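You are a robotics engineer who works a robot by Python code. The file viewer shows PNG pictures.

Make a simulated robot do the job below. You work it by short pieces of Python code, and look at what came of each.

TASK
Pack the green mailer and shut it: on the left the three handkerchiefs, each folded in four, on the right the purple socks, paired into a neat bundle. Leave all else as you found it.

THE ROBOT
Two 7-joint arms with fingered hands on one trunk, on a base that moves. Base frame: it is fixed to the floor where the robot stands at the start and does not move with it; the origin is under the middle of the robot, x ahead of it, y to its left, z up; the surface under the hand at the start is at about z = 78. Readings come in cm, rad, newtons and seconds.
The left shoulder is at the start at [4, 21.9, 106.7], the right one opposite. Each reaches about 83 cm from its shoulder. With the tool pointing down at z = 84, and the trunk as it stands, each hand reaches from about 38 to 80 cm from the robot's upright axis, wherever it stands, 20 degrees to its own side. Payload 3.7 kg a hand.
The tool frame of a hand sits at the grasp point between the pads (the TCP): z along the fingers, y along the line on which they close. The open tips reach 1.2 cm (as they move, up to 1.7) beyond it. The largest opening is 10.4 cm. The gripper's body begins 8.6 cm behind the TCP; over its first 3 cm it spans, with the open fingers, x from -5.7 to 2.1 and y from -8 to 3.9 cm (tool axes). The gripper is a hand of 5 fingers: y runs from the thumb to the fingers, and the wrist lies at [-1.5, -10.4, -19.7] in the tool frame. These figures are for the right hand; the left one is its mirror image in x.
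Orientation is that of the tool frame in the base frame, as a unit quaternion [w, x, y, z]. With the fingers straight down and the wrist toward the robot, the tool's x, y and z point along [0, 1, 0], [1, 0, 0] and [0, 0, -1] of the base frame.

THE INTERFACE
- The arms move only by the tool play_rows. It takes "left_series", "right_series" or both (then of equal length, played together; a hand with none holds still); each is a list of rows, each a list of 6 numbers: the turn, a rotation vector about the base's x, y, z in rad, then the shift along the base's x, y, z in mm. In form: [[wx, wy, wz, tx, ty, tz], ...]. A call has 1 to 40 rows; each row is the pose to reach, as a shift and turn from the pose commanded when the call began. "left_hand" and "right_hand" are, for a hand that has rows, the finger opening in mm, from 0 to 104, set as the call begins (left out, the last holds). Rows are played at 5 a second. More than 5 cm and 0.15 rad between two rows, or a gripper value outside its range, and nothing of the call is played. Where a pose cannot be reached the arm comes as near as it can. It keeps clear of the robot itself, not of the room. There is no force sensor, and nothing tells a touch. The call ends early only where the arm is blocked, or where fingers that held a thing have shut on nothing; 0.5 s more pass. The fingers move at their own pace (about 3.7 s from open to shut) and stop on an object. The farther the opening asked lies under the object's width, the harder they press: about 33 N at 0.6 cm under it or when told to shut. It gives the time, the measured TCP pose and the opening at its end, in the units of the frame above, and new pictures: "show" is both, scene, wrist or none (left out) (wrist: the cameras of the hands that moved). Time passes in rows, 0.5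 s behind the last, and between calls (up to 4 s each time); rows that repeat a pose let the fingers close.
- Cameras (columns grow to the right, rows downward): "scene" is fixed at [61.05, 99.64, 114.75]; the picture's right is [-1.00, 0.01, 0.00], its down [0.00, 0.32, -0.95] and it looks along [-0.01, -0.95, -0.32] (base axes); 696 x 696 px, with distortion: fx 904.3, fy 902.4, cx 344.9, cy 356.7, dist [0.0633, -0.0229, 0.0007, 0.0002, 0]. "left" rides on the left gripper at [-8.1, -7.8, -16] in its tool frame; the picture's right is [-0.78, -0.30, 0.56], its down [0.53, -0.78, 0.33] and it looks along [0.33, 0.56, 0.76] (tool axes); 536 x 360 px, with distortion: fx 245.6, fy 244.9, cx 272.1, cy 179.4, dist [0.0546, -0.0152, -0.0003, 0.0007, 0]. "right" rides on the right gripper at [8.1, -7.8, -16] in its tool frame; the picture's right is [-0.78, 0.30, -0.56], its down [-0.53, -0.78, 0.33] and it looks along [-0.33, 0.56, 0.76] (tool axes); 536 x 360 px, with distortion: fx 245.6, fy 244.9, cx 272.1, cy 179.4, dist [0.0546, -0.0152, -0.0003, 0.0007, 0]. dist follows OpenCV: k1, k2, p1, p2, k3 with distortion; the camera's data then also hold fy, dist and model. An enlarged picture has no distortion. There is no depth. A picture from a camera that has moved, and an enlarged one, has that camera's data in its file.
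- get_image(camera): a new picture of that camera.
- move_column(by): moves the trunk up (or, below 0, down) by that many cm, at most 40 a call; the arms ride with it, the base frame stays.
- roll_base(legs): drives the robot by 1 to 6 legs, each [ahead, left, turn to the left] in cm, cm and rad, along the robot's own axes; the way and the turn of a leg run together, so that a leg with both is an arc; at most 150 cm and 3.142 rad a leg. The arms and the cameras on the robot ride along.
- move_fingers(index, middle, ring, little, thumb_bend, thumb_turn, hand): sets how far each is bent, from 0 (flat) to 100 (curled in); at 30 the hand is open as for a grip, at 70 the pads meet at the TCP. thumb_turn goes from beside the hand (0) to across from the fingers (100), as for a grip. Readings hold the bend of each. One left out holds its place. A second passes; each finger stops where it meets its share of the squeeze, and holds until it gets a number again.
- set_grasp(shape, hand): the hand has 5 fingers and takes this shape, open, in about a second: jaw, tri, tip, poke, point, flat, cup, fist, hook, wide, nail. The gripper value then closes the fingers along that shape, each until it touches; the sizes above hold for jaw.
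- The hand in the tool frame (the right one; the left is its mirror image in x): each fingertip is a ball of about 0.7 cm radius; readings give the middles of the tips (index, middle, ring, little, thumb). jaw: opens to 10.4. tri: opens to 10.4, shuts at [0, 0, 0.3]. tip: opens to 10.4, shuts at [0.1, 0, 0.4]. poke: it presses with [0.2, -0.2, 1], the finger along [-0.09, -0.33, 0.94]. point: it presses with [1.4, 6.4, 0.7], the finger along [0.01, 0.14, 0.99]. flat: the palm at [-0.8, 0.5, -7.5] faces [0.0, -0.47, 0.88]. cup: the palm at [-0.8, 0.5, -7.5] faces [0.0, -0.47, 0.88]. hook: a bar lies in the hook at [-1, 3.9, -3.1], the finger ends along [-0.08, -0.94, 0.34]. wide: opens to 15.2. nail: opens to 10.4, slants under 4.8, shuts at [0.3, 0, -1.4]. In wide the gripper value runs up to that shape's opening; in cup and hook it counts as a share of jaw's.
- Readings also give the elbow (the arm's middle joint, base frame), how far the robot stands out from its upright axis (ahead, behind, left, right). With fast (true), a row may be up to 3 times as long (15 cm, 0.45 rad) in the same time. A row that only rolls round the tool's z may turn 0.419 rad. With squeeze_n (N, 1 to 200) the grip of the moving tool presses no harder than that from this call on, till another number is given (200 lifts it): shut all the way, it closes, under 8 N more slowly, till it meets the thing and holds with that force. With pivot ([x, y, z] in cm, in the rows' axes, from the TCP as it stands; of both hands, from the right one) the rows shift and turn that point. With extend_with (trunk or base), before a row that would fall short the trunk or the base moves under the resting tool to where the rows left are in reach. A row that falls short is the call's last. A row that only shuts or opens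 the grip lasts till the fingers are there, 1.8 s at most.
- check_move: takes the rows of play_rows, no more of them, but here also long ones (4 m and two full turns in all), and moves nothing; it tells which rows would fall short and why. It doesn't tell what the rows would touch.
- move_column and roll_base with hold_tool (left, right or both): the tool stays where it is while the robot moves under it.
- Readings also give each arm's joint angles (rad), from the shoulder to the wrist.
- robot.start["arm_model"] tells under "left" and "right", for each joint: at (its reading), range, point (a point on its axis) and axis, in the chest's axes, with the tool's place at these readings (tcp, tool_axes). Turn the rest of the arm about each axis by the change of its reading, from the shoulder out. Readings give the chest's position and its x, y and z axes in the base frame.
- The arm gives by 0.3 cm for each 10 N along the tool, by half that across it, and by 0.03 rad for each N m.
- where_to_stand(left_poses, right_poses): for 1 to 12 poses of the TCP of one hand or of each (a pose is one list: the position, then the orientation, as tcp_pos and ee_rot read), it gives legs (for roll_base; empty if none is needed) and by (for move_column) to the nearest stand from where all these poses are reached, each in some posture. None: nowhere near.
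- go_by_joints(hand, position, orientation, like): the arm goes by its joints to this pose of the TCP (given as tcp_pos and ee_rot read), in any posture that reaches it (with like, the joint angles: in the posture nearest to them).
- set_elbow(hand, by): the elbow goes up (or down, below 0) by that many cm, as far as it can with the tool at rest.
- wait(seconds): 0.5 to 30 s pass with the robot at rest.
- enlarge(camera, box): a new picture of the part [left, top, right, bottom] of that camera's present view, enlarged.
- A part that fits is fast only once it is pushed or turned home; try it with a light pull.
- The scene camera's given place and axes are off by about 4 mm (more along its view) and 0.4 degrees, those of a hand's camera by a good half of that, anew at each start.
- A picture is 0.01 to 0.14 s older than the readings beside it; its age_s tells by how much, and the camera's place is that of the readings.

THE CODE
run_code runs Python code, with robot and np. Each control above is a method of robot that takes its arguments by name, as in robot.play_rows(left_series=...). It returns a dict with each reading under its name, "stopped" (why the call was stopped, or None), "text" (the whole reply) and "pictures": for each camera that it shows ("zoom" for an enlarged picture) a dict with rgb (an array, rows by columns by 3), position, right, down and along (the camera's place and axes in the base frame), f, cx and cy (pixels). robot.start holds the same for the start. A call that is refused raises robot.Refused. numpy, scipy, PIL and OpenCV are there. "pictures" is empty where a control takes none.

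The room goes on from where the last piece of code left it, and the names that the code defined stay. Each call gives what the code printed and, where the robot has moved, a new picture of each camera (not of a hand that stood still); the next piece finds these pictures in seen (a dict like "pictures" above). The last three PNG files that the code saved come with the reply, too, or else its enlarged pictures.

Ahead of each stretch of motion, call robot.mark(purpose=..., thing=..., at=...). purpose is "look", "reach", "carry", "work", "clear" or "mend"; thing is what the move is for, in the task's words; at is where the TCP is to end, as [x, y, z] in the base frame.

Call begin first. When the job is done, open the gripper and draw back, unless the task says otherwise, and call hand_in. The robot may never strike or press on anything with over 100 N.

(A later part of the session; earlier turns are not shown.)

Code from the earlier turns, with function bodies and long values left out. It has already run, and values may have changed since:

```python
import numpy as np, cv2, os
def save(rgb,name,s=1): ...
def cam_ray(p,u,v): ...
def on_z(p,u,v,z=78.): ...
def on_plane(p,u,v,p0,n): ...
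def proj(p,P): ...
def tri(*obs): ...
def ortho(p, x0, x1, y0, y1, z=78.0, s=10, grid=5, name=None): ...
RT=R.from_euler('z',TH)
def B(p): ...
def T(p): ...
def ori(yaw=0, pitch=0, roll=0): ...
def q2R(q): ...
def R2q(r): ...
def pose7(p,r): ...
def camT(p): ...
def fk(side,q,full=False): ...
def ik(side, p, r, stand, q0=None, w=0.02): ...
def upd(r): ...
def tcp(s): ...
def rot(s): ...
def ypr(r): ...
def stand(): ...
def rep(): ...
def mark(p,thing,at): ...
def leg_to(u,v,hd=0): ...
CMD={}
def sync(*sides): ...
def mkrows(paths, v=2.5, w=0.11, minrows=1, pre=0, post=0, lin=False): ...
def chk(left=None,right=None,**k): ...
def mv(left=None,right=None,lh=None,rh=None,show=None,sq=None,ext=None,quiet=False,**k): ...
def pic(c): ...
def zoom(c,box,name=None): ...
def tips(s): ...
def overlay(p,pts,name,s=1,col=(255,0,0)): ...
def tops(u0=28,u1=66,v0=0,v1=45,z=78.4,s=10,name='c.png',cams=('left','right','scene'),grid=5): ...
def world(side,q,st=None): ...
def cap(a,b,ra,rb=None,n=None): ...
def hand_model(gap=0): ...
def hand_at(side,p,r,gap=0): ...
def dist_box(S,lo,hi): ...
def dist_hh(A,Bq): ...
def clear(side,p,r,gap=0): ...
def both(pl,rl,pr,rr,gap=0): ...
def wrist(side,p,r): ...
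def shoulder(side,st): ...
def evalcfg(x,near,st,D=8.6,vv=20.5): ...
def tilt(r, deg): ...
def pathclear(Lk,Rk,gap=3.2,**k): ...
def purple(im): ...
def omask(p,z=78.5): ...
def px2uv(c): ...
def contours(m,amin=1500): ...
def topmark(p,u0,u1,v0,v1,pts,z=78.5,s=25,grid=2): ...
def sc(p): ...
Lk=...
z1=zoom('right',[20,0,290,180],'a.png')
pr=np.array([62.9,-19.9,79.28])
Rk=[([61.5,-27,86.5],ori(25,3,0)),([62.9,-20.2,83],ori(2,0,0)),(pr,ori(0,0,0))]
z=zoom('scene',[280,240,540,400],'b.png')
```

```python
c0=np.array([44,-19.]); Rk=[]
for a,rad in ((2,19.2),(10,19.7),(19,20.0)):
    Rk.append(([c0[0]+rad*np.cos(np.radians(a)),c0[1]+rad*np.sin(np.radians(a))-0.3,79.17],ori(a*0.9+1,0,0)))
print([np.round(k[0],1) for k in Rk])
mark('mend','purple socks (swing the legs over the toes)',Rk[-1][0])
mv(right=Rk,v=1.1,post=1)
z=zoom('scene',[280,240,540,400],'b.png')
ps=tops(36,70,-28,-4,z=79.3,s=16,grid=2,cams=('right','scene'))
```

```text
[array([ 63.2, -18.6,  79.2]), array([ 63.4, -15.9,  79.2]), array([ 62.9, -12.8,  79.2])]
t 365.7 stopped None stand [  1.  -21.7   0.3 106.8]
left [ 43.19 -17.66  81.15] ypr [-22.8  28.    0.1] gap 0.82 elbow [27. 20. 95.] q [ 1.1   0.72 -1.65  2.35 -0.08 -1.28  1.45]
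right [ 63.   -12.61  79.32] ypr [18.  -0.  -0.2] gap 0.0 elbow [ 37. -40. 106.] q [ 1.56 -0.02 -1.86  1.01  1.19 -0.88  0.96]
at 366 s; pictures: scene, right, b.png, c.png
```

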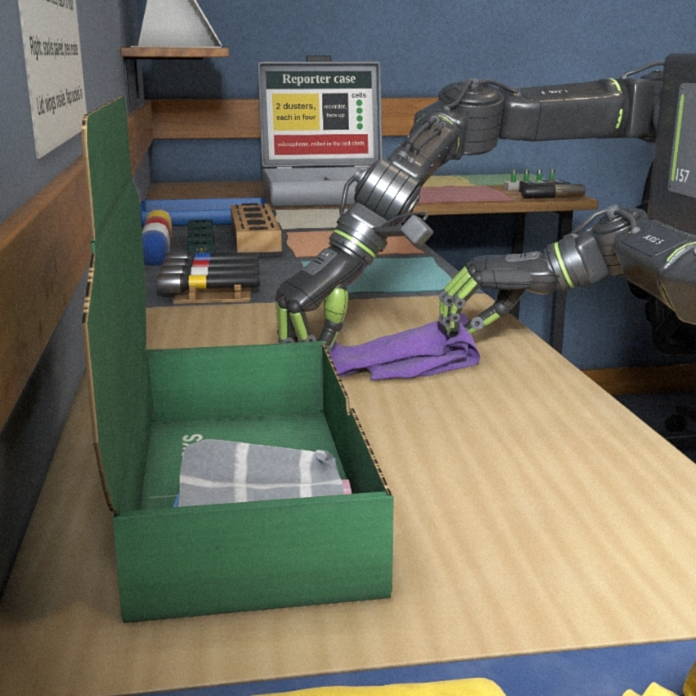

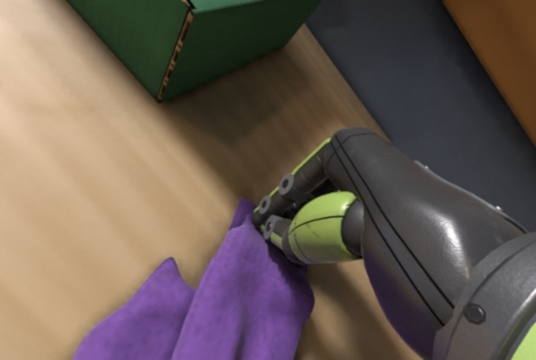

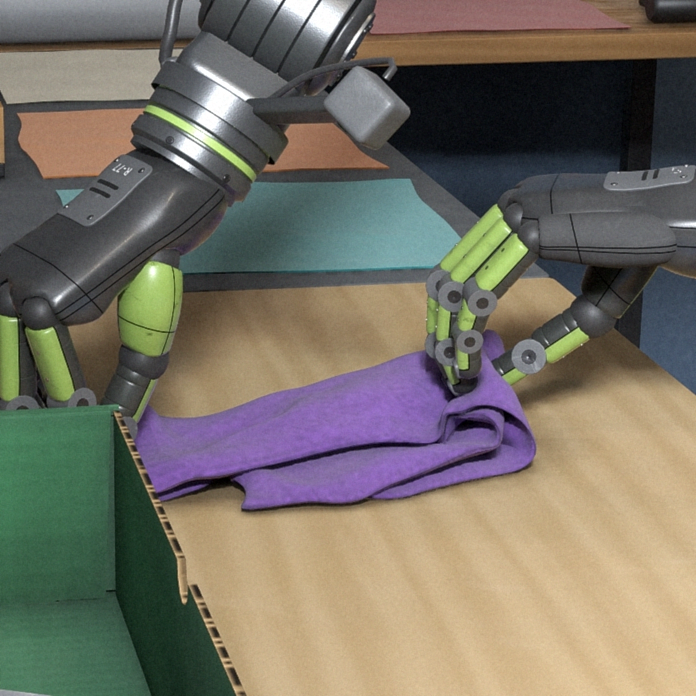

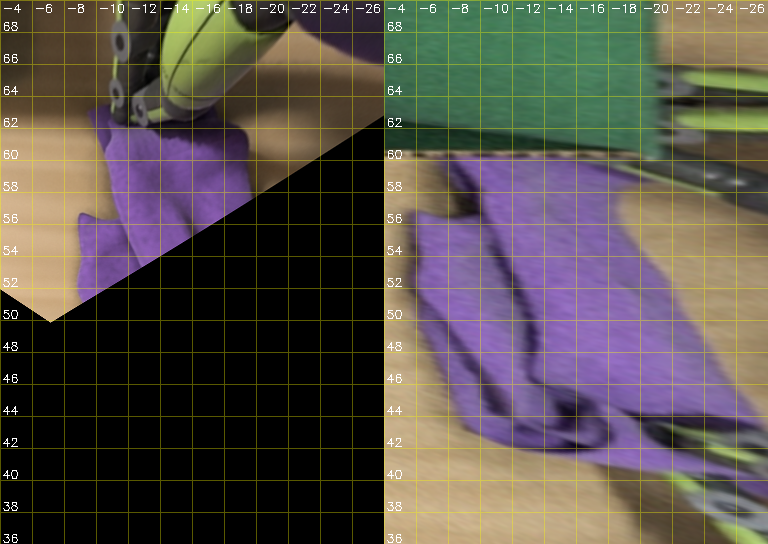

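```python
Lk=[([45.6,-17.0,83.6],ori(-20,28,0)),([48,-16.3,86],ori(-17,28,0)),([48,-16.3,86],ori(-14,28,0)),([45.6,-17.0,83.6],ori(-12,28,0)),([43.2,-17.7,81.2],ori(-12,28,0))]
Rk=[([65.0,-12.0,79.17],ori(19,0,0)),([66.4,-10.8,79.17],ori(22,0,0)),([64.4,-7.2,79.17],ori(33,0,0)),([62.6,-7.5,79.17],ori(33,0,0)),([60.5,-7.9,79.17],ori(33,0,0))]
pathclear(Lk,Rk,gap=0.5,v=2)
print(chk(Lk,Rk)['text'][:40])
```

```text
[ 43.8 -17.6  81.8] [ 63.5 -12.6  79.2]  L {'front': 21.4, 'back': 37.1, 'lid': 35.4, 'left': 50.2, 'right': 21.4} 
 R {'front': 10.0, 'back': 17.8, 'lid': 14.6, 'left': 41.9, 'right': 9.8}  hh 7.7
[ 45.1 -17.2  83.1] [ 64.6 -12.2  79.2]  L {'front': 20.2, 'back': 35.8, 'lid': 34.1, 'left': 49.5, 'right': 20.2} 
 R {'front': 9.8, 'back': 16.7, 'lid': 13.4, 'left': 41.4, 'right': 9.4}  hh 6.9
[ 46.4 -16.8  84.4] [ 65.5 -11.7  79.2]  L {'front': 19.1, 'back': 34.6, 'lid': 32.8, 'left': 48.8, 'right': 19.1} 
 R {'front': 9.6, 'back': 15.7, 'lid': 12.4, 'left': 41.0, 'right': 8.9}  hh 5.9
[ 47.7 -16.4  85.7] [ 66.2 -11.2  79.2]  L {'front': 18.1, 'back': 33.4, 'lid': 31.5, 'left': 48.2, 'right': 18.1} 
 R {'front': 9.3, 'back': 14.8, 'lid': 11.6, 'left': 40.6, 'right': 8.3}  hh 4.9
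[ 48.  -16.3  86. ] [66.  -9.7 79.2]  L {'front': 17.9, 'back': 33.3, 'lid': 31.2, 'left': 48.0, 'right': 17.9} 
 R {'front': 7.6, 'back': 13.9, 'lid': 11.3, 'left': 40.0, 'right': 6.6}  hh 4.7
[ 48.  -16.3  86. ] [65.2 -8.  79.2]  L {'front': 18.0, 'back': 33.3, 'lid': 31.2, 'left': 48.0, 'right': 18.0} 
 R {'front': 5.6, 'back': 13.5, 'lid': 11.7, 'left': 39.4, 'right': 4.8}  hh 4.4
[ 47.7 -16.4  85.7] [63.9 -7.2 79.2]  L {'front': 18.3, 'back': 33.6, 'lid': 31.6, 'left': 48.2, 'right': 18.3} 
 R {'front': 4.2, 'back': 14.3, 'lid': 12.7, 'left': 38.5, 'right': 3.9}  hh 4.0
[ 46.4 -16.8  84.4] [63.1 -7.4 79.2]  L {'front': 19.3, 'back': 34.9, 'lid': 32.9, 'left': 48.8, 'right': 19.3} 
 R {'front': 4.2, 'back': 15.1, 'lid': 13.6, 'left': 38.7, 'right': 4.1}  hh 5.2
[ 45.1 -17.1  83.1] [62.2 -7.6 79.2]  L {'front': 20.5, 'back': 36.2, 'lid': 34.3, 'left': 49.6, 'right': 20.5} 
 R {'front': 4.2, 'back': 16.0, 'lid': 14.5, 'left': 38.8, 'right': 4.2}  hh 6.3
[ 43.8 -17.5  81.8] [61.1 -7.8 79.2]  L {'front': 21.7, 'back': 37.5, 'lid': 35.6, 'left': 50.4, 'right': 21.7} 
 R {'front': 4.5, 'back': 17.1, 'lid': 15.6, 'left': 39.1, 'right': 4.5}  hh 7.2
[ 43.2 -17.7  81.2] [60.5 -7.9 79.2]  L {'front': 22.4, 'back': 38.2, 'lid': 36.3, 'left': 50.8, 'right': 22.4} 
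 R {'front': 4.7, 'back': 17.7, 'lid': 16.2, 'left': 39.2, 'right': 4.7}  hh 7.7
9 rows: every row is in reach
left fingertips at the last pose, as now bent (base frame): [[47.1, -11.8, 81.7], [47.0, -10.1, 81.6], [46.6, -8.4, 81.7], [46.3, -6.8, 82.9], [45.3, -11.1, 81.0]]
right fingertips at the last pose, as now bent (base frame): [[60.6, 1.8, 78.7], [61.7, 0.4, 78.8], [62.8, -1.0, 79.0], [63.9, -1.9, 80.3], [61.1, 1.1, 79.0]]
every row is in reach
left fingertips at
at 366 s; pictures: scene
```

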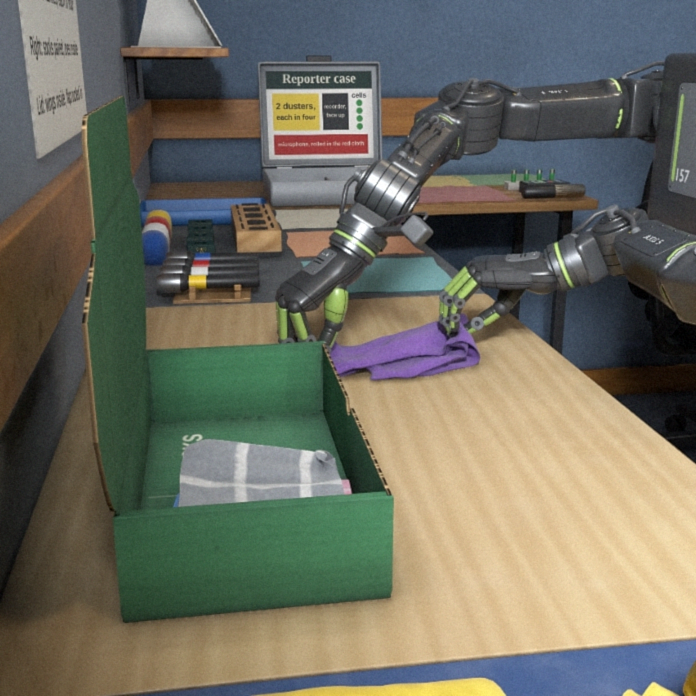

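```python
mark('mend','purple socks (swing the legs over the toes)',Rk[2][0])
mv(Lk[:3],Rk[:3],v=1.3)
z=zoom('scene',[280,240,540,400],'b.png')
ps=tops(36,70,-26,-2,z=78.7,s=16,grid=2,cams=('right','scene'))
```

```text
t 368.8 stopped None stand [  1.  -21.7   0.3 106.8]
left [ 48.04 -16.29  85.96] ypr [-13.9  28.   -0.2] gap 0.82 elbow [29. 19. 98.] q [ 1.23  0.67 -1.54  2.29  0.13 -1.4   1.45]
right [64.5 -7.  79.3] ypr [32.9  0.3 -0.1] gap 0.0 elbow [ 35. -34. 103.] q [ 1.43 -0.22 -1.6   0.61  1.28 -0.83  0.35]
at 369 s; pictures: scene, right, left, b.png, c.png
```

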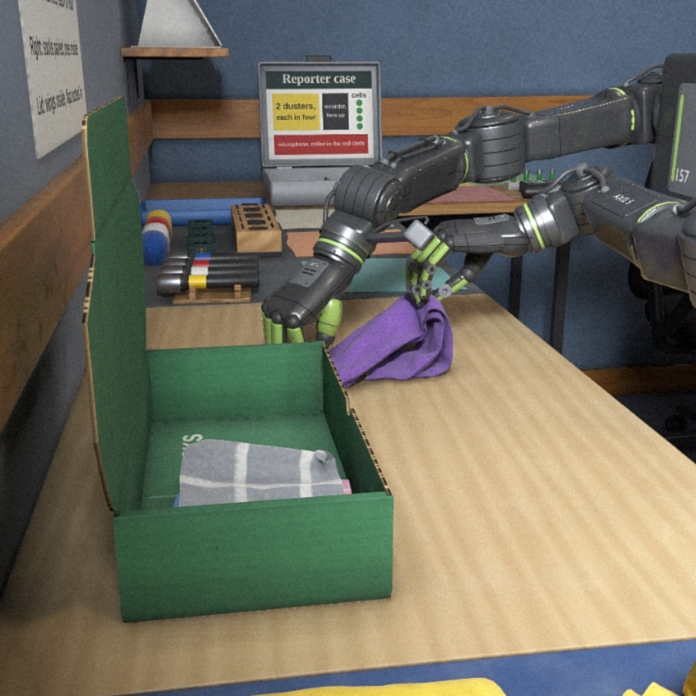

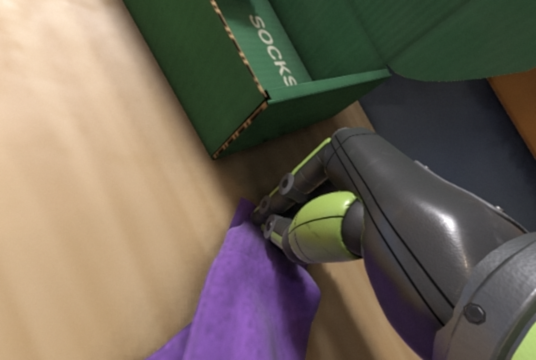

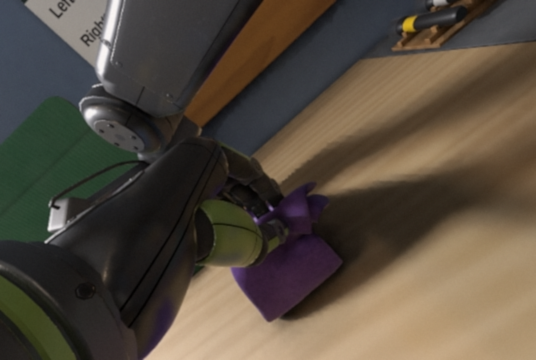

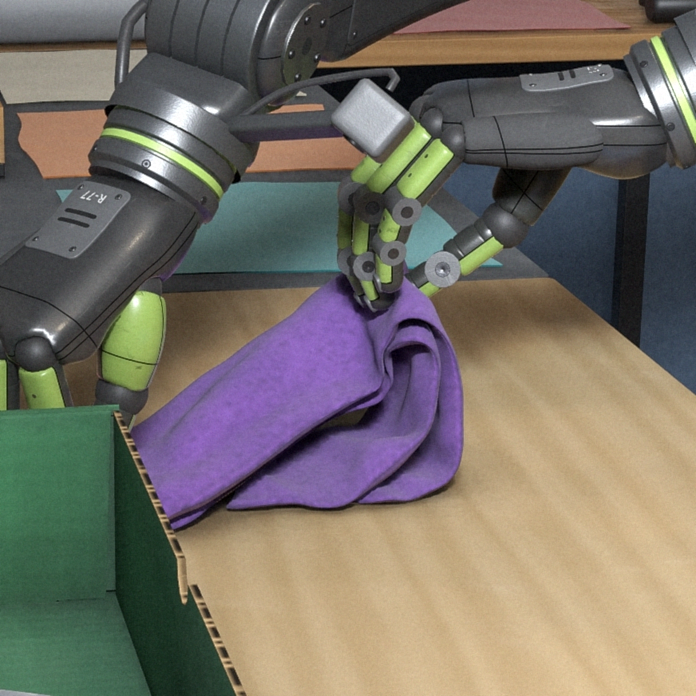

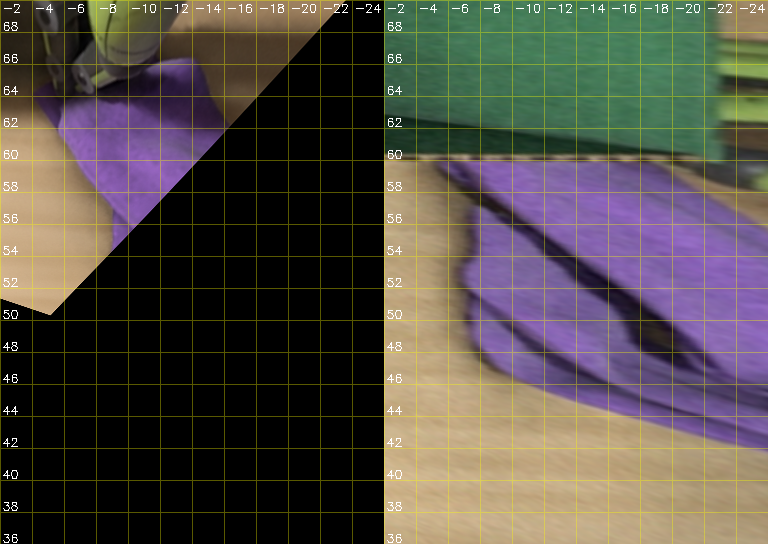

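```python
Lk=[([46.0,-14.6,84.0],ori(-13,28,0)),([43.0,-15.4,81.2],ori(-12,28,0))]
Rk=[([62.6,-5.5,79.17],ori(33,0,0)),([60.2,-5.5,79.17],ori(33,0,0))]
pathclear(Lk,Rk,gap=0.5,v=2)
mark('mend','purple socks (lay the legs on the feet)',Lk[-1][0])
mv(Lk,Rk,v=1.3)
z=zoom('scene',[300,250,540,420],'b.png')
ps=tops(36,70,-24,0,z=78.7,s=16,grid=2,cams=('right','scene'))
```

```text
[ 47.6 -15.6  85.5] [64.  -6.5 79.2]  L {'front': 17.8, 'back': 33.4, 'lid': 31.5, 'left': 47.4, 'right': 17.8} 
 R {'front': 3.6, 'back': 14.0, 'lid': 12.6, 'left': 37.8, 'right': 3.2}  hh 4.3
[ 46.4 -14.7  84.4] [62.9 -5.6 79.2]  L {'front': 18.1, 'back': 34.1, 'lid': 32.5, 'left': 46.9, 'right': 18.1} 
 R {'front': 2.3, 'back': 14.5, 'lid': 13.5, 'left': 36.8, 'right': 2.2}  hh 5.0
[ 45.  -14.7  83.1] [61.8 -5.5 79.2]  L {'front': 19.2, 'back': 35.4, 'lid': 33.9, 'left': 47.3, 'right': 19.2} 
 R {'front': 2.2, 'back': 15.6, 'lid': 14.6, 'left': 36.8, 'right': 2.2}  hh 6.0
[ 43.7 -15.1  81.8] [60.7 -5.5 79.2]  L {'front': 20.6, 'back': 36.8, 'lid': 35.4, 'left': 48.2, 'right': 20.6} 
 R {'front': 2.3, 'back': 16.6, 'lid': 15.7, 'left': 36.8, 'right': 2.3}  hh 7.1
[ 43.  -15.4  81.2] [60.2 -5.5 79.2]  L {'front': 21.3, 'back': 37.5, 'lid': 36.1, 'left': 48.7, 'right': 21.3} 
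 R {'front': 2.5, 'back': 17.1, 'lid': 16.2, 'left': 36.8, 'right': 2.5}  hh 7.7
t 370.8 stopped None stand [  1.  -21.7   0.3 106.8]
left [ 43.02 -15.38  81.26] ypr [-12.2  28.    0.2] gap 0.82 elbow [28. 19. 94.] q [ 1.08  0.67 -1.66  2.38 -0.11 -1.52  1.53]
right [60.35 -5.27 79.3 ] ypr [32.9  0.2 -0.2] gap 0.0 elbow [ 36. -36. 103.] q [ 1.43 -0.15 -1.62  0.89  1.12 -0.9   0.62]
at 371 s; pictures: scene, right, left, b.png, c.png
```

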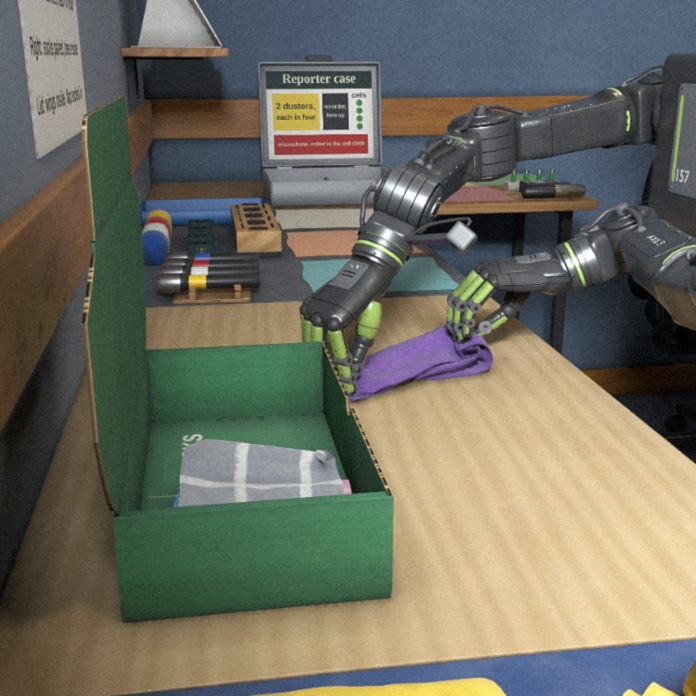

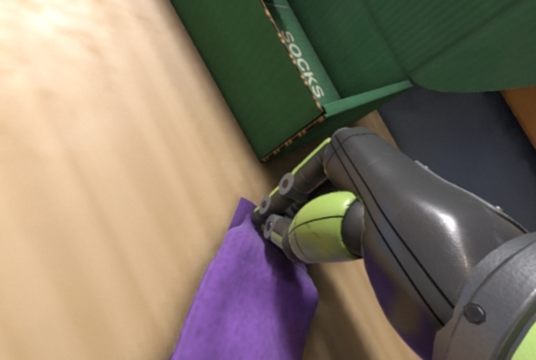

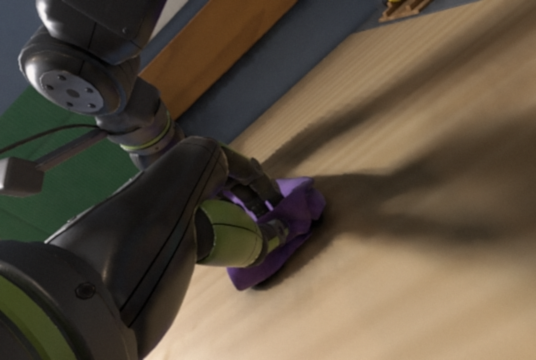

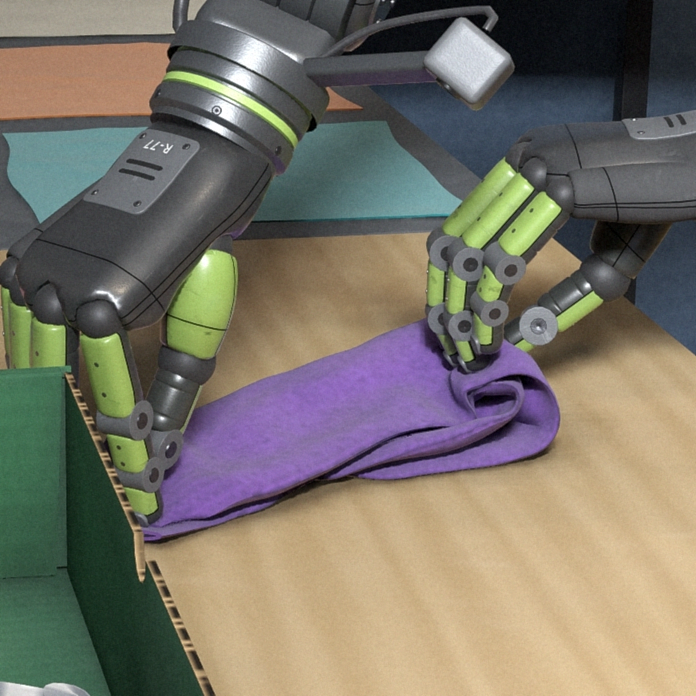

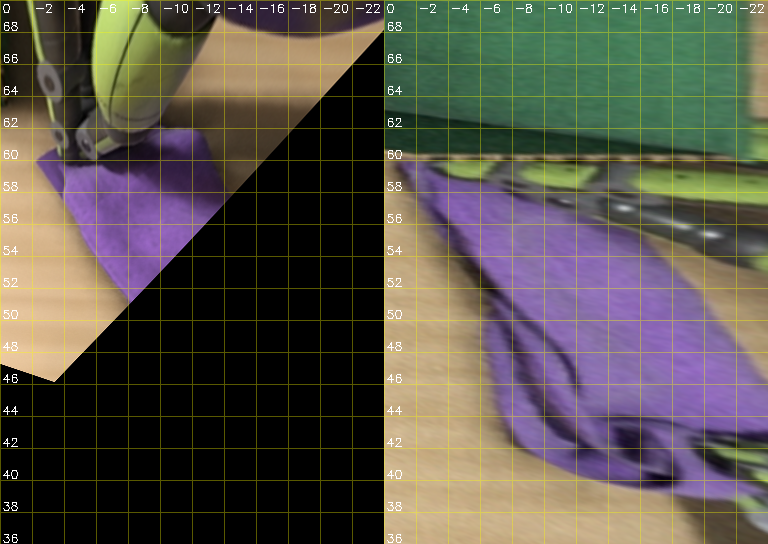

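```python
Lk=[([42.8,-15.4,82.4],ori(-12,27,0)),([42.6,-15.2,85],ori(-8,20,0)),([44,-14.2,87],ori(2,12,0)),([47.5,-12.5,88],ori(18,4,0))]
Rk=[([60.6,-6,84],ori(33,0,0)),([63,-14,90],ori(38,4,0)),([62,-26,92],ori(54,9,0)),([58,-33,90],ori(70,12,0))]
pathclear(Lk,Rk,gap=5,v=3,w=0.13)
print(chk(Lk,Rk)['text'][:40])
```

```text
[ 42.9 -15.4  81.4] [60.2 -5.6 80.6]  L {'front': 20.4, 'back': 36.6, 'lid': 35.2, 'left': 48.6, 'right': 20.4} 
 R {'front': 1.7, 'back': 15.6, 'lid': 15.0, 'left': 36.3, 'right': 1.7}  hh 8.5
[ 42.8 -15.4  82.2] [60.5 -5.9 83.3]  L {'front': 20.5, 'back': 36.6, 'lid': 35.3, 'left': 48.6, 'right': 20.5} 
 R {'front': 2.1, 'back': 15.5, 'lid': 14.6, 'left': 36.7, 'right': 2.1}  hh 9.6
[ 42.7 -15.4  83. ] [61.1 -7.1 85.7]  L {'front': 20.5, 'back': 36.7, 'lid': 35.2, 'left': 48.6, 'right': 20.5} 
 R {'front': 3.7, 'back': 15.6, 'lid': 14.1, 'left': 37.9, 'right': 3.7}  hh 9.8
[ 42.7 -15.3  83.7] [61.9 -9.1 87.4]  L {'front': 20.5, 'back': 36.7, 'lid': 35.1, 'left': 48.6, 'right': 20.5} 
 R {'front': 6.1, 'back': 16.1, 'lid': 13.5, 'left': 40.0, 'right': 6.1}  hh 10.1
[ 42.6 -15.3  84.3] [ 62.6 -11.4  88.9]  L {'front': 20.5, 'back': 36.7, 'lid': 35.1, 'left': 48.5, 'right': 20.5} 
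 R {'front': 8.6, 'back': 17.1, 'lid': 13.3, 'left': 42.5, 'right': 8.6}  hh 10.8
[ 42.6 -15.2  85. ] [ 63.  -13.9  90. ]  L {'front': 20.5, 'back': 36.6, 'lid': 35.0, 'left': 48.5, 'right': 20.5} 
 R {'front': 11.3, 'back': 18.7, 'lid': 13.9, 'left': 45.1, 'right': 11.3}  hh 11.2
[ 42.7 -15.1  85.5] [ 62.9 -16.6  90.7]  L {'front': 20.3, 'back': 36.4, 'lid': 34.8, 'left': 48.2, 'right': 20.3} 
 R {'front': 14.0, 'back': 20.7, 'lid': 15.3, 'left': 47.8, 'right': 14.0}  hh 11.3
[ 43.  -14.9  86. ] [ 62.8 -19.3  91.2]  L {'front': 20.1, 'back': 36.1, 'lid': 34.4, 'left': 47.9, 'right': 20.1} 
 R {'front': 16.7, 'back': 22.9, 'lid': 16.9, 'left': 50.5, 'right': 16.7}  hh 12.0
[ 43.3 -14.6  86.4] [ 62.5 -22.1  91.7]  L {'front': 19.7, 'back': 35.6, 'lid': 34.0, 'left': 47.5, 'right': 19.7} 
 R {'front': 19.3, 'back': 25.2, 'lid': 18.8, 'left': 53.2, 'right': 19.3}  hh 13.2
[ 43.8 -14.4  86.8] [ 62.2 -24.8  92. ]  L {'front': 19.3, 'back': 35.1, 'lid': 33.4, 'left': 47.1, 'right': 19.3} 
 R {'front': 22.0, 'back': 27.6, 'lid': 20.9, 'left': 56.0, 'right': 22.0}  hh 14.2
[ 44.4 -14.   87.2] [ 61.6 -27.5  91.9]  L {'front': 18.5, 'back': 34.3, 'lid': 32.6, 'left': 46.3, 'right': 18.5} 
 R {'front': 24.6, 'back': 30.1, 'lid': 23.3, 'left': 58.6, 'right': 24.6}  hh 13.3
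[ 45.4 -13.5  87.6] [ 60.5 -30.   91.5]  L {'front': 17.4, 'back': 33.2, 'lid': 31.4, 'left': 45.4, 'right': 17.4} 
 R {'front': 26.9, 'back': 32.5, 'lid': 25.8, 'left': 61.0, 'right': 26.9}  hh 12.7
[ 46.7 -12.8  87.9] [ 58.9 -32.1  90.6]  L {'front': 16.0, 'back': 31.7, 'lid': 30.0, 'left': 44.3, 'right': 16.0} 
 R {'front': 29.0, 'back': 34.9, 'lid': 28.4, 'left': 62.9, 'right': 29.0}  hh 13.1
[ 47.5 -12.5  88. ] [ 58. -33.  90.]  L {'front': 15.2, 'back': 30.8, 'lid': 29.2, 'left': 43.6, 'right': 15.2} 
 R {'front': 29.7, 'back': 35.9, 'lid': 29.6, 'left': 63.7, 'right': 29.7}  hh 13.8
16 rows: every row is in reach
left fingertips at the last pose, as now bent (base frame): [[50.8, -5.0, 87.7], [49.8, -3.6, 87.7], [48.7, -2.3, 88.1], [48.1, -0.9, 89.3], [48.8, -5.4, 87.9]]
right fingertips at the last pose, as now bent (base frame): [[61.6, -23.7, 89.6], [63.3, -24.1, 89.7], [65.0, -24.6, 89.9], [66.3, -25.0, 91.2], [62.3, -24.0, 89.9]]
every row is in reach
left fingertips at
at 371 s; pictures: scene
```

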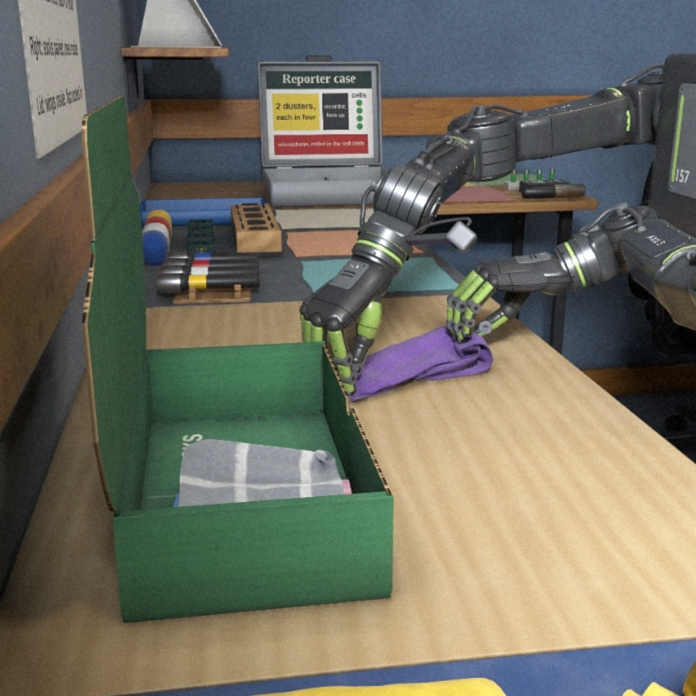

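```python
mark('clear','purple socks (first fold done)',[47.5,-12.5,88])
mv(Lk,Rk,lh=58,pre=2,v=3,w=0.13)
z=zoom('scene',[300,270,540,430],'b.png')
ps=tops(34,68,-26,2,z=79.5,s=15,grid=2)
```

```text
t 375.6 stopped None stand [  1.  -21.7   0.3 106.8]
left [ 47.5  -12.63  88.03] ypr [18.3  4.  -0.1] gap 5.88 elbow [ 33.  14. 102.] q [ 1.38  0.49 -1.36  2.08  0.75 -1.91  1.68]
right [ 57.99 -32.88  89.92] ypr [70.1 12.1 -0.1] gap 0.0 elbow [ 30. -62. 102.] q [ 1.34  0.71 -1.18  1.4   1.85 -1.06 -0.67]
at 376 s; pictures: scene, right, left, b.png, c.png
```

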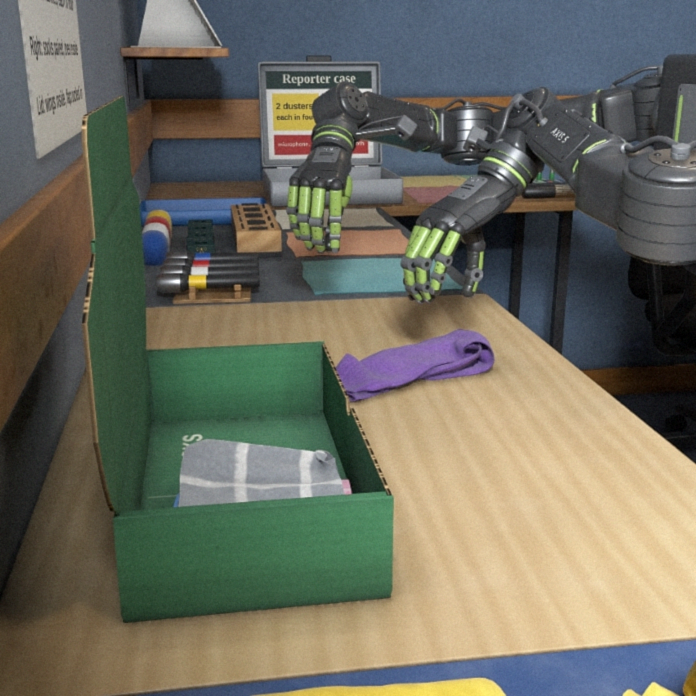

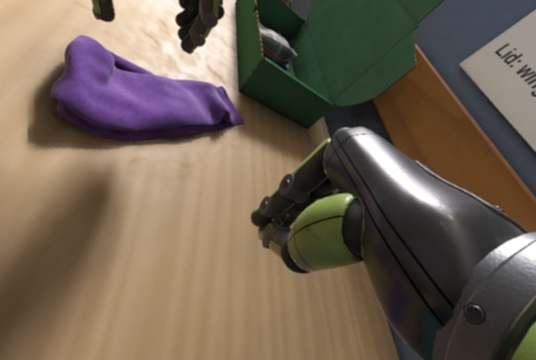

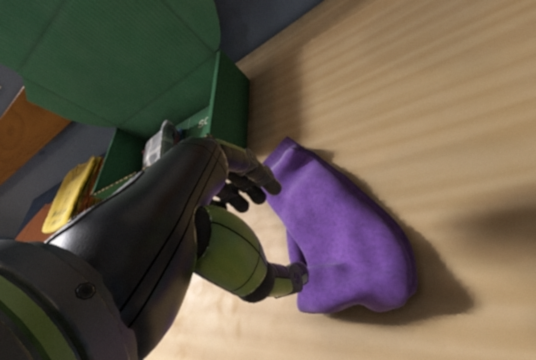

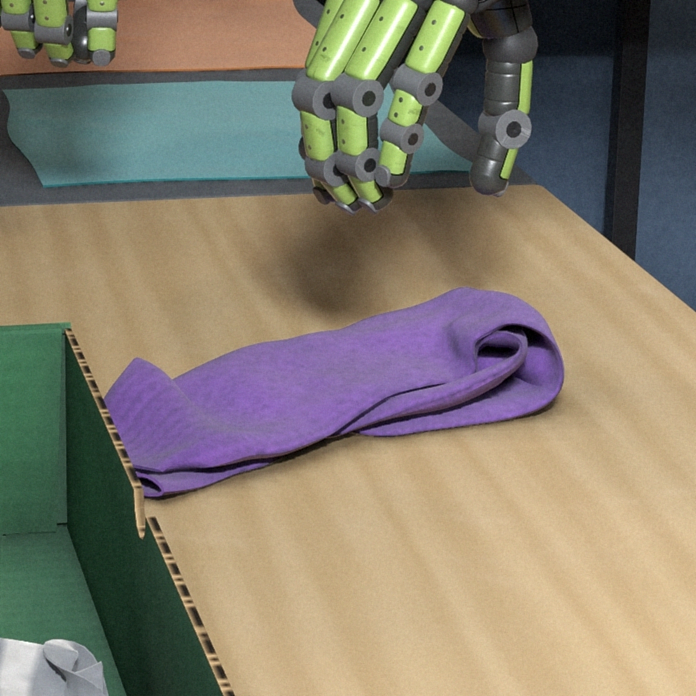

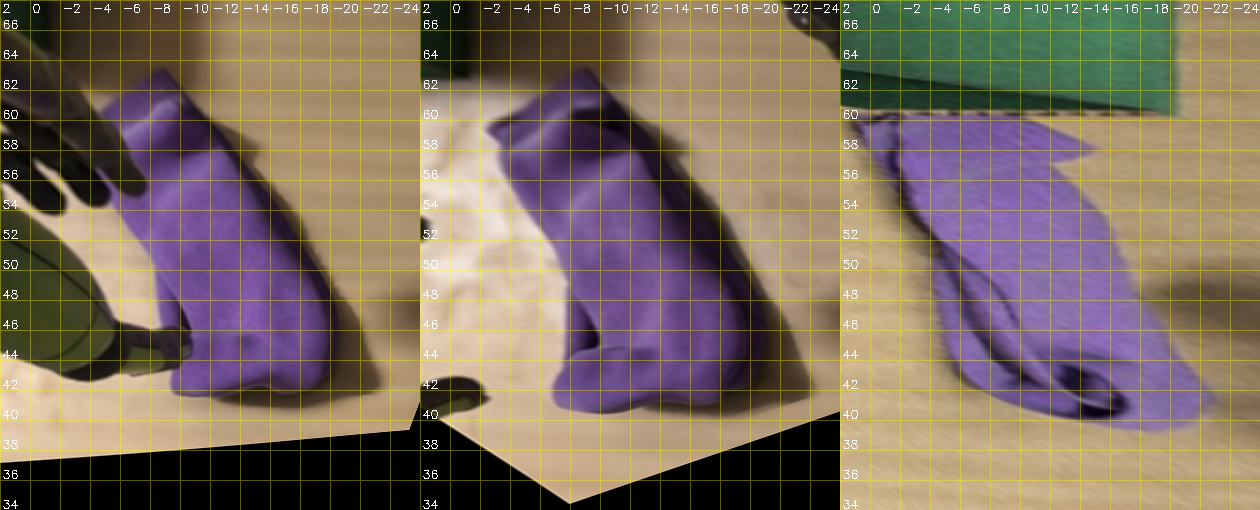

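```python
pl=np.array([50.4,-12.3,79.4]); r2=ori(22,-0.5,0)
Lk=[([50.1,-12.4,84.5],r2),(pl,r2)]
c=chk(Lk,None); print(c['text'][:300])
q0=np.array([1.38,.49,-1.36,2.08,.75,-1.91,1.68])
print(ik('left',pl,r2,stand(),q0))
S_=hand_at('left',pl,r2,5.4)
tp=[pl+(RT.inv()*r2).apply([-x,y,0]) for x,y in((.6,3.45),(-1.1,3.45),(-2.8,3.45),(0,-3.45))]
save(np.hstack([topmark(ps[0],38,66,-24,0,tp,z=79.8,s=20),topmark(ps[1],38,66,-24,0,tp,z=79.8,s=20)]),'c.png')
```

```text
5 rows: every row is in reach
left fingertips at the last pose, as now bent (base frame): [[55.1, -3.4, 78.9], [54.3, -1.9, 78.9], [53.4, -0.4, 79.3], [52.9, 1.0, 80.5], [48.5, -6.6, 79.1]]
every row is in reach
left fingertips at the last pose, as now bent (base frame): [[55.1, -3.4, 78.9], [54.3, -1.9, 78.9], [53.4, -0.4, 79.3], [52.9, 1.0, 80.5], [48.5, -6.6, 79.1]]
(array([ 1.24711817,  0.49277822, -1.43933492,  1.88079563,  0.65932889,
       -1.71952666,  1.67144683]), np.float64(6.2258083082443375e-06), array([32.19282533, 13.42120001, 97.99731086]))
at 376 s; pictures: scene, c.png
```

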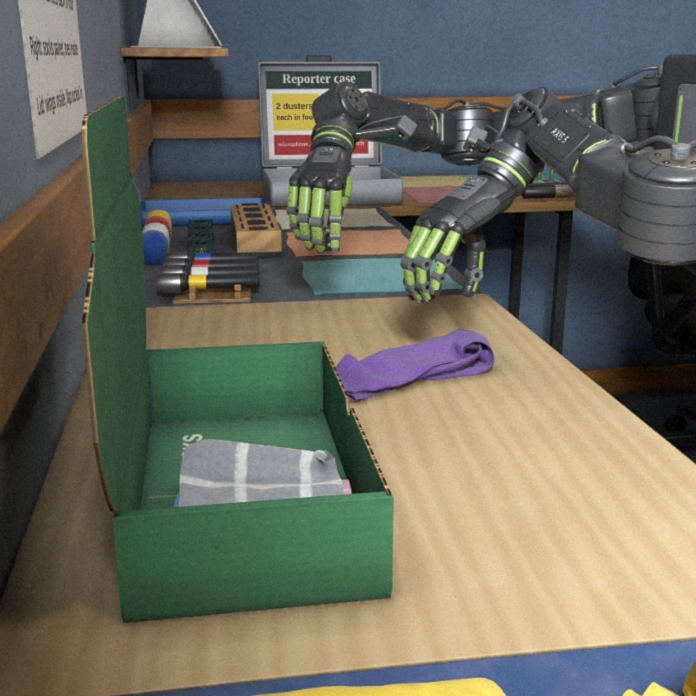

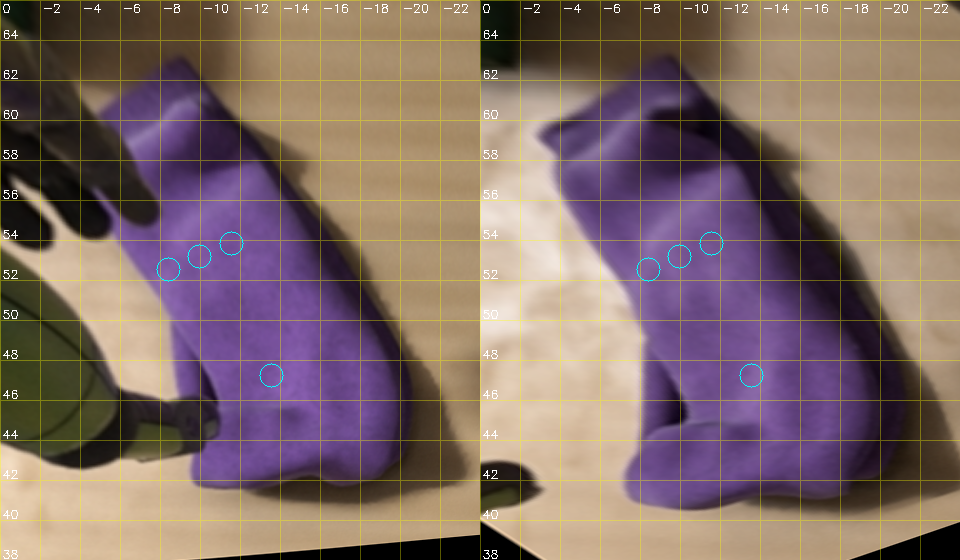

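```python
pl=np.array([50.6,-12.7,79.38])
mark('reach','purple socks (middle line, second fold)',pl)
mv([([50.3,-12.7,84.5],r2),(pl,r2)],lh=54,v=2,post=1)
mark('work','purple socks (fold again, toes inside)',[50.6,-12.4,86])
mv([(None,None)],lh=0,post=2)
print(tips('left').round(1))
z=zoom('scene',[300,270,540,430],'b.png')
z1=zoom('right',[30,0,270,160],'a.png')
```

```text
t 377.2 stopped None stand [  1.  -21.7   0.3 106.8]
left [ 50.66 -12.84  79.95] ypr [22.2 -0.  -0.2] gap 5.38 elbow [33. 13. 99.] q [ 1.3   0.46 -1.48  1.87  0.69 -1.72  1.71]
right [ 57.94 -32.92  90.01] ypr [70.  12.  -0.1] gap 0.0 elbow [ 30. -62. 102.] q [ 1.34  0.71 -1.18  1.39  1.85 -1.06 -0.67]
!! left off by [ 0.15 -0.2   0.58] 0.004
t 380.8 stopped None stand [  1.  -21.7   0.3 106.8]
left [ 50.75 -12.9   79.96] ypr [22.2 -0.6 -0.2] gap 0.0 elbow [33. 13. 99.] q [ 1.3   0.46 -1.48  1.86  0.69 -1.72  1.71]
right [ 57.99 -32.96  89.99] ypr [70.  12.   0.1] gap 0.0 elbow [ 30. -62. 102.] q [ 1.34  0.7  -1.18  1.39  1.86 -1.06 -0.68]
[[ 51.1 -13.5  79.6]
 [ 50.3 -11.7  79.6]
 [ 49.9 -10.4  80. ]
 [ 49.4  -8.8  81.2]
 [ 48.7 -13.8  79.7]]
at 382 s; pictures: scene, left, b.png, a.png
```

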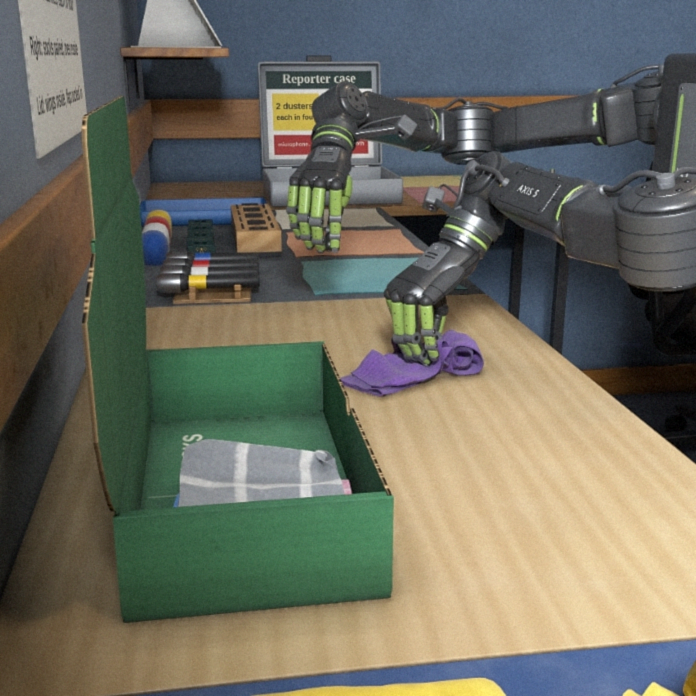

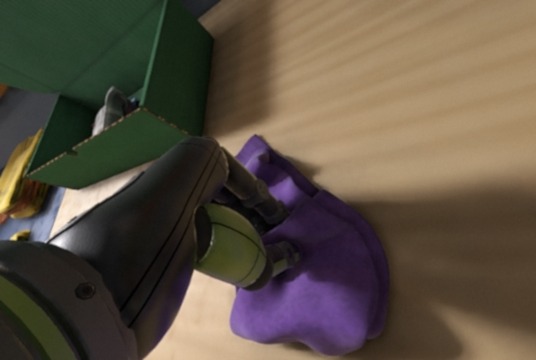

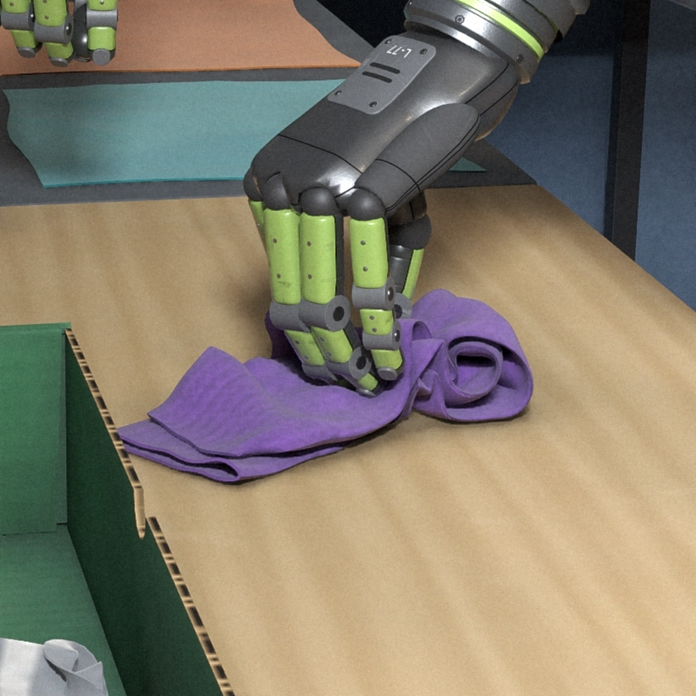

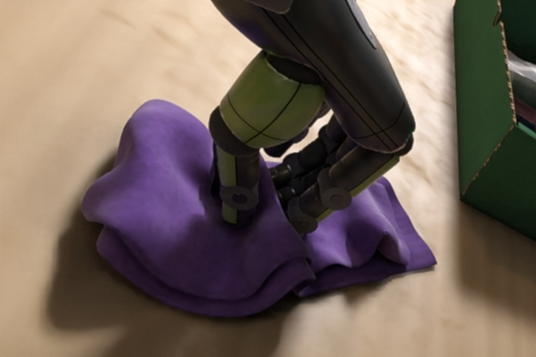

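```python
mv([([50.6,-12.7,82],r2),([50.6,-12.2,86.5],ori(18,2,0))],v=1.6)
z=zoom('scene',[320,250,520,410],'b.png')
z1=zoom('right',[40,0,260,150],'a.png')
```

```text
t 384.1 stopped None stand [  1.  -21.7   0.3 106.8]
left [ 50.68 -12.16  86.42] ypr [18.2  1.9 -0. ] gap 0.0 elbow [ 33.  14. 102.] q [ 1.41  0.5  -1.41  1.95  0.78 -1.78  1.62]
right [ 58.04 -32.93  89.97] ypr [70.  12.   0.1] gap 0.0 elbow [ 30. -62. 102.] q [ 1.34  0.71 -1.18  1.39  1.85 -1.06 -0.67]
at 384 s; pictures: scene, left, b.png, a.png
```

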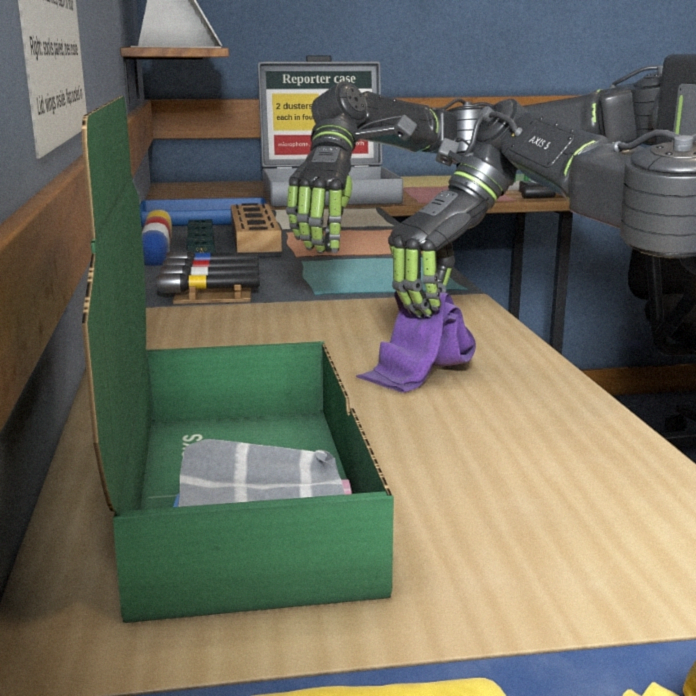

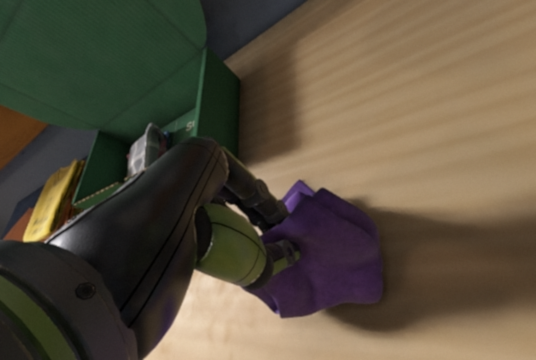

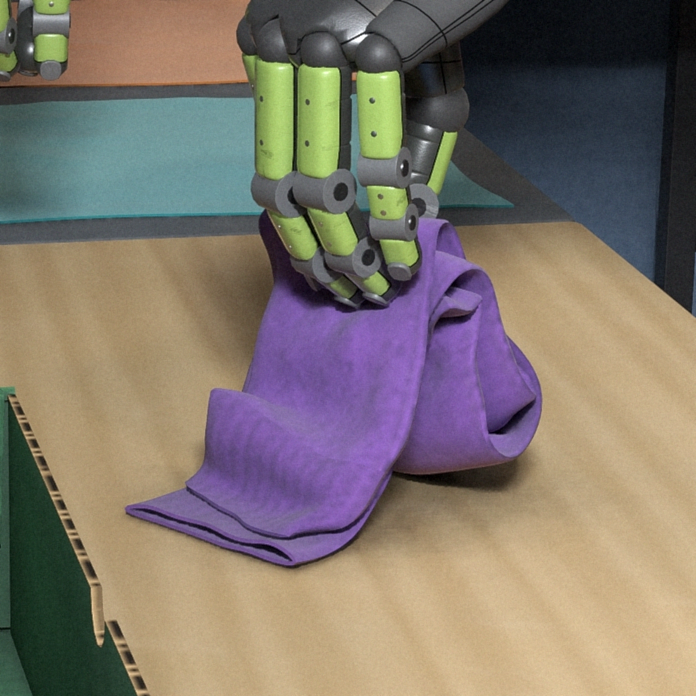

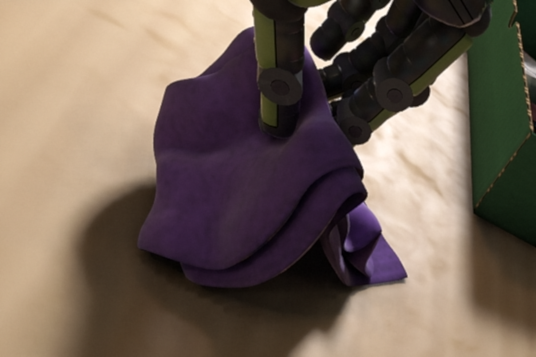

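```python
st2=(10.5,17.0,0,106.7); q=np.array([1.41,.5,-1.41,1.95,.78,-1.78,1.62])
path=[([62,-8,96],ori(-60,15,0)),([71.3,-5,93],ori(-78,24,0)),([71.5,-4,91],ori(-82,25,0)),([71.5,1,90.3],ori(-86,25,0)),([71.5,6,86.5],ori(-90,25,0)),([71.5,10,83.8],ori(-90,25,0)),([71.5,13,82.5],ori(-90,25,0))]
q,e,el=ik('left',*path[0],stand(),q); print('old stand',e,q.round(2))
for p,r in path:
    q,e,el=ik('left',p,r,st2,q); print(p,round(e,2),q.round(2),el.round(0)); both(np.array(p),r,CMD['right'][0],CMD['right'][1],1.5)
print(ik('right',*CMD['right'],st2,np.array([1.34,.71,-1.18,1.39,1.85,-1.06,-.67])))
```

```text
old stand 9.739707070328003e-05 [ 1.23  0.55 -0.71  1.27  1.51 -1.3  -0.54]
[62, -8, 96] 0.0 [ 1.33 -0.22 -1.    1.17  0.93 -1.12  0.15] [ 44.  30. 101.]
 L {'front': 10.6, 'back': 19.2, 'lid': 14.1, 'left': 34.5, 'right': 10.6} 
 R {'front': 30.5, 'back': 36.7, 'lid': 30.5, 'left': 64.5, 'right': 30.5}  hh 19.3
[71.3, -5, 93] 0.0 [ 1.41 -0.35 -0.6   0.36  1.39 -1.03 -0.99] [ 44.  27. 104.]
 L {'front': 8.5, 'back': 10.3, 'lid': 4.9, 'left': 25.1, 'right': 6.0} 
 R {'front': 30.5, 'back': 36.7, 'lid': 30.5, 'left': 64.5, 'right': 30.5}  hh 24.4
[71.5, -4, 91] 0.23 [ 1.51 -0.35 -1.34  0.14  2.32 -1.01 -1.26] [ 43.  26. 106.]
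 L {'front': 7.3, 'back': 8.5, 'lid': 4.7, 'left': 22.6, 'right': 3.7} 
 R {'front': 30.5, 'back': 36.7, 'lid': 30.5, 'left': 64.5, 'right': 30.5}  hh 25.2
[71.5, 1, 90.3] 0.0 [ 1.48 -0.18 -1.34  0.33  2.32 -1.07 -1.28] [ 45.  31. 104.]
 L {'front': 7.0, 'back': 7.1, 'lid': 4.6, 'left': 18.5, 'right': 2.4} 
 R {'front': 30.5, 'back': 36.7, 'lid': 30.5, 'left': 64.5, 'right': 30.5}  hh 29.8
[71.5, 6, 86.5] 0.0 [ 1.42 -0.11 -1.32  0.3   2.34 -1.19 -1.44] [ 45.  33. 103.]
 L {'front': 6.0, 'back': 5.1, 'lid': 3.6, 'left': 12.4, 'right': 2.8} 
 R {'front': 30.5, 'back': 36.7, 'lid': 30.5, 'left': 64.5, 'right': 30.5}  hh 34.6
[71.5, 10, 83.8] 0.0 [ 1.36  0.02 -1.32  0.44  2.34 -1.17 -1.46] [ 45.  37. 101.]
 L {'front': 5.5, 'back': 4.7, 'lid': 3.6, 'left': 7.8, 'right': 5.8} 
 R {'front': 30.5, 'back': 36.7, 'lid': 30.5, 'left': 64.5, 'right': 30.5}  hh 38.6
[71.5, 13, 82.5] 0.0 [ 1.33  0.09 -1.32  0.49  2.35 -1.19 -1.49] [ 45.  40. 100.]
 L {'front': 5.4, 'back': 4.5, 'lid': 3.6, 'left': 5.3, 'right': 8.7} 
 R {'front': 30.5, 'back': 36.7, 'lid': 30.5, 'left': 64.5, 'right': 30.5}  hh 41.6
(array([ 1.30108489,  1.14541226, -1.01441904,  0.77486636,  2.13183145,
       -1.71342659, -1.51668193]), np.float64(6.315774949346129e-05), array([ 28.75422668, -33.31307564, 103.80074769]))
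at 384 s; pictures: none, as the robot has not moved
```

```python
mark('carry','purple socks (bundle to the right half of the mailer)',[62,-8,96])
Lk=[([52.5,-11.6,92.5],ori(0,5,0)),([62,-8,96],ori(-60,15,0))]
print(chk(Lk,None)['text'][:40])
mv(Lk,v=2.4,w=0.11)
r=upd(robot.roll_base(legs=[leg_to(11,12)],hold_tool='both')); print(r['stopped']); sync(); rep()
z=zoom('scene',[230,170,430,370],'b.png')
z1=zoom('right',[100,0,320,150],'a.png')
```

```text
14 rows: every row is in reach
left fingertips at the last pose, as now bent (base frame): [[62.1, 0.7, 95.6], [63.5, 1.7, 95.5], [64.6, 3.0, 96.0], [65.8, 4.0, 97.2], [61.2, 2.7, 95.1]]
every row is in reach
left fingertips at
t 387.3 stopped None stand [  1.  -21.7   0.3 107.2]
left [62.09 -7.93 95.94] ypr [-59.8  15.1  -0.1] gap 0.0 elbow [ 31.  19. 104.] q [ 1.4   0.67 -1.09  1.29  1.76 -1.08 -0.53]
right [ 58.07 -32.88  89.96] ypr [70.  12.   0.1] gap 0.0 elbow [ 30. -62. 102.] q [ 1.34  0.71 -1.18  1.39  1.85 -1.06 -0.68]
None
t 395.7 stopped None stand [ 11.5  14.   -0.5 107.2]
left [62.29 -7.35 95.9 ] ypr [-60.3  15.   -0.2] gap 0.0 elbow [ 47.  34. 106.] q [ 1.51  0.03 -1.32  1.37  1.19 -0.93  0.34]
right [ 58.   -32.2   89.87] ypr [69.4 11.9 -0.1] gap 0.0 elbow [ 26. -38. 104.] q [ 1.18  1.25 -0.98  1.1   2.2  -1.54 -1.37]
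at 397 s; pictures: scene, right, left, b.png, a.png
```

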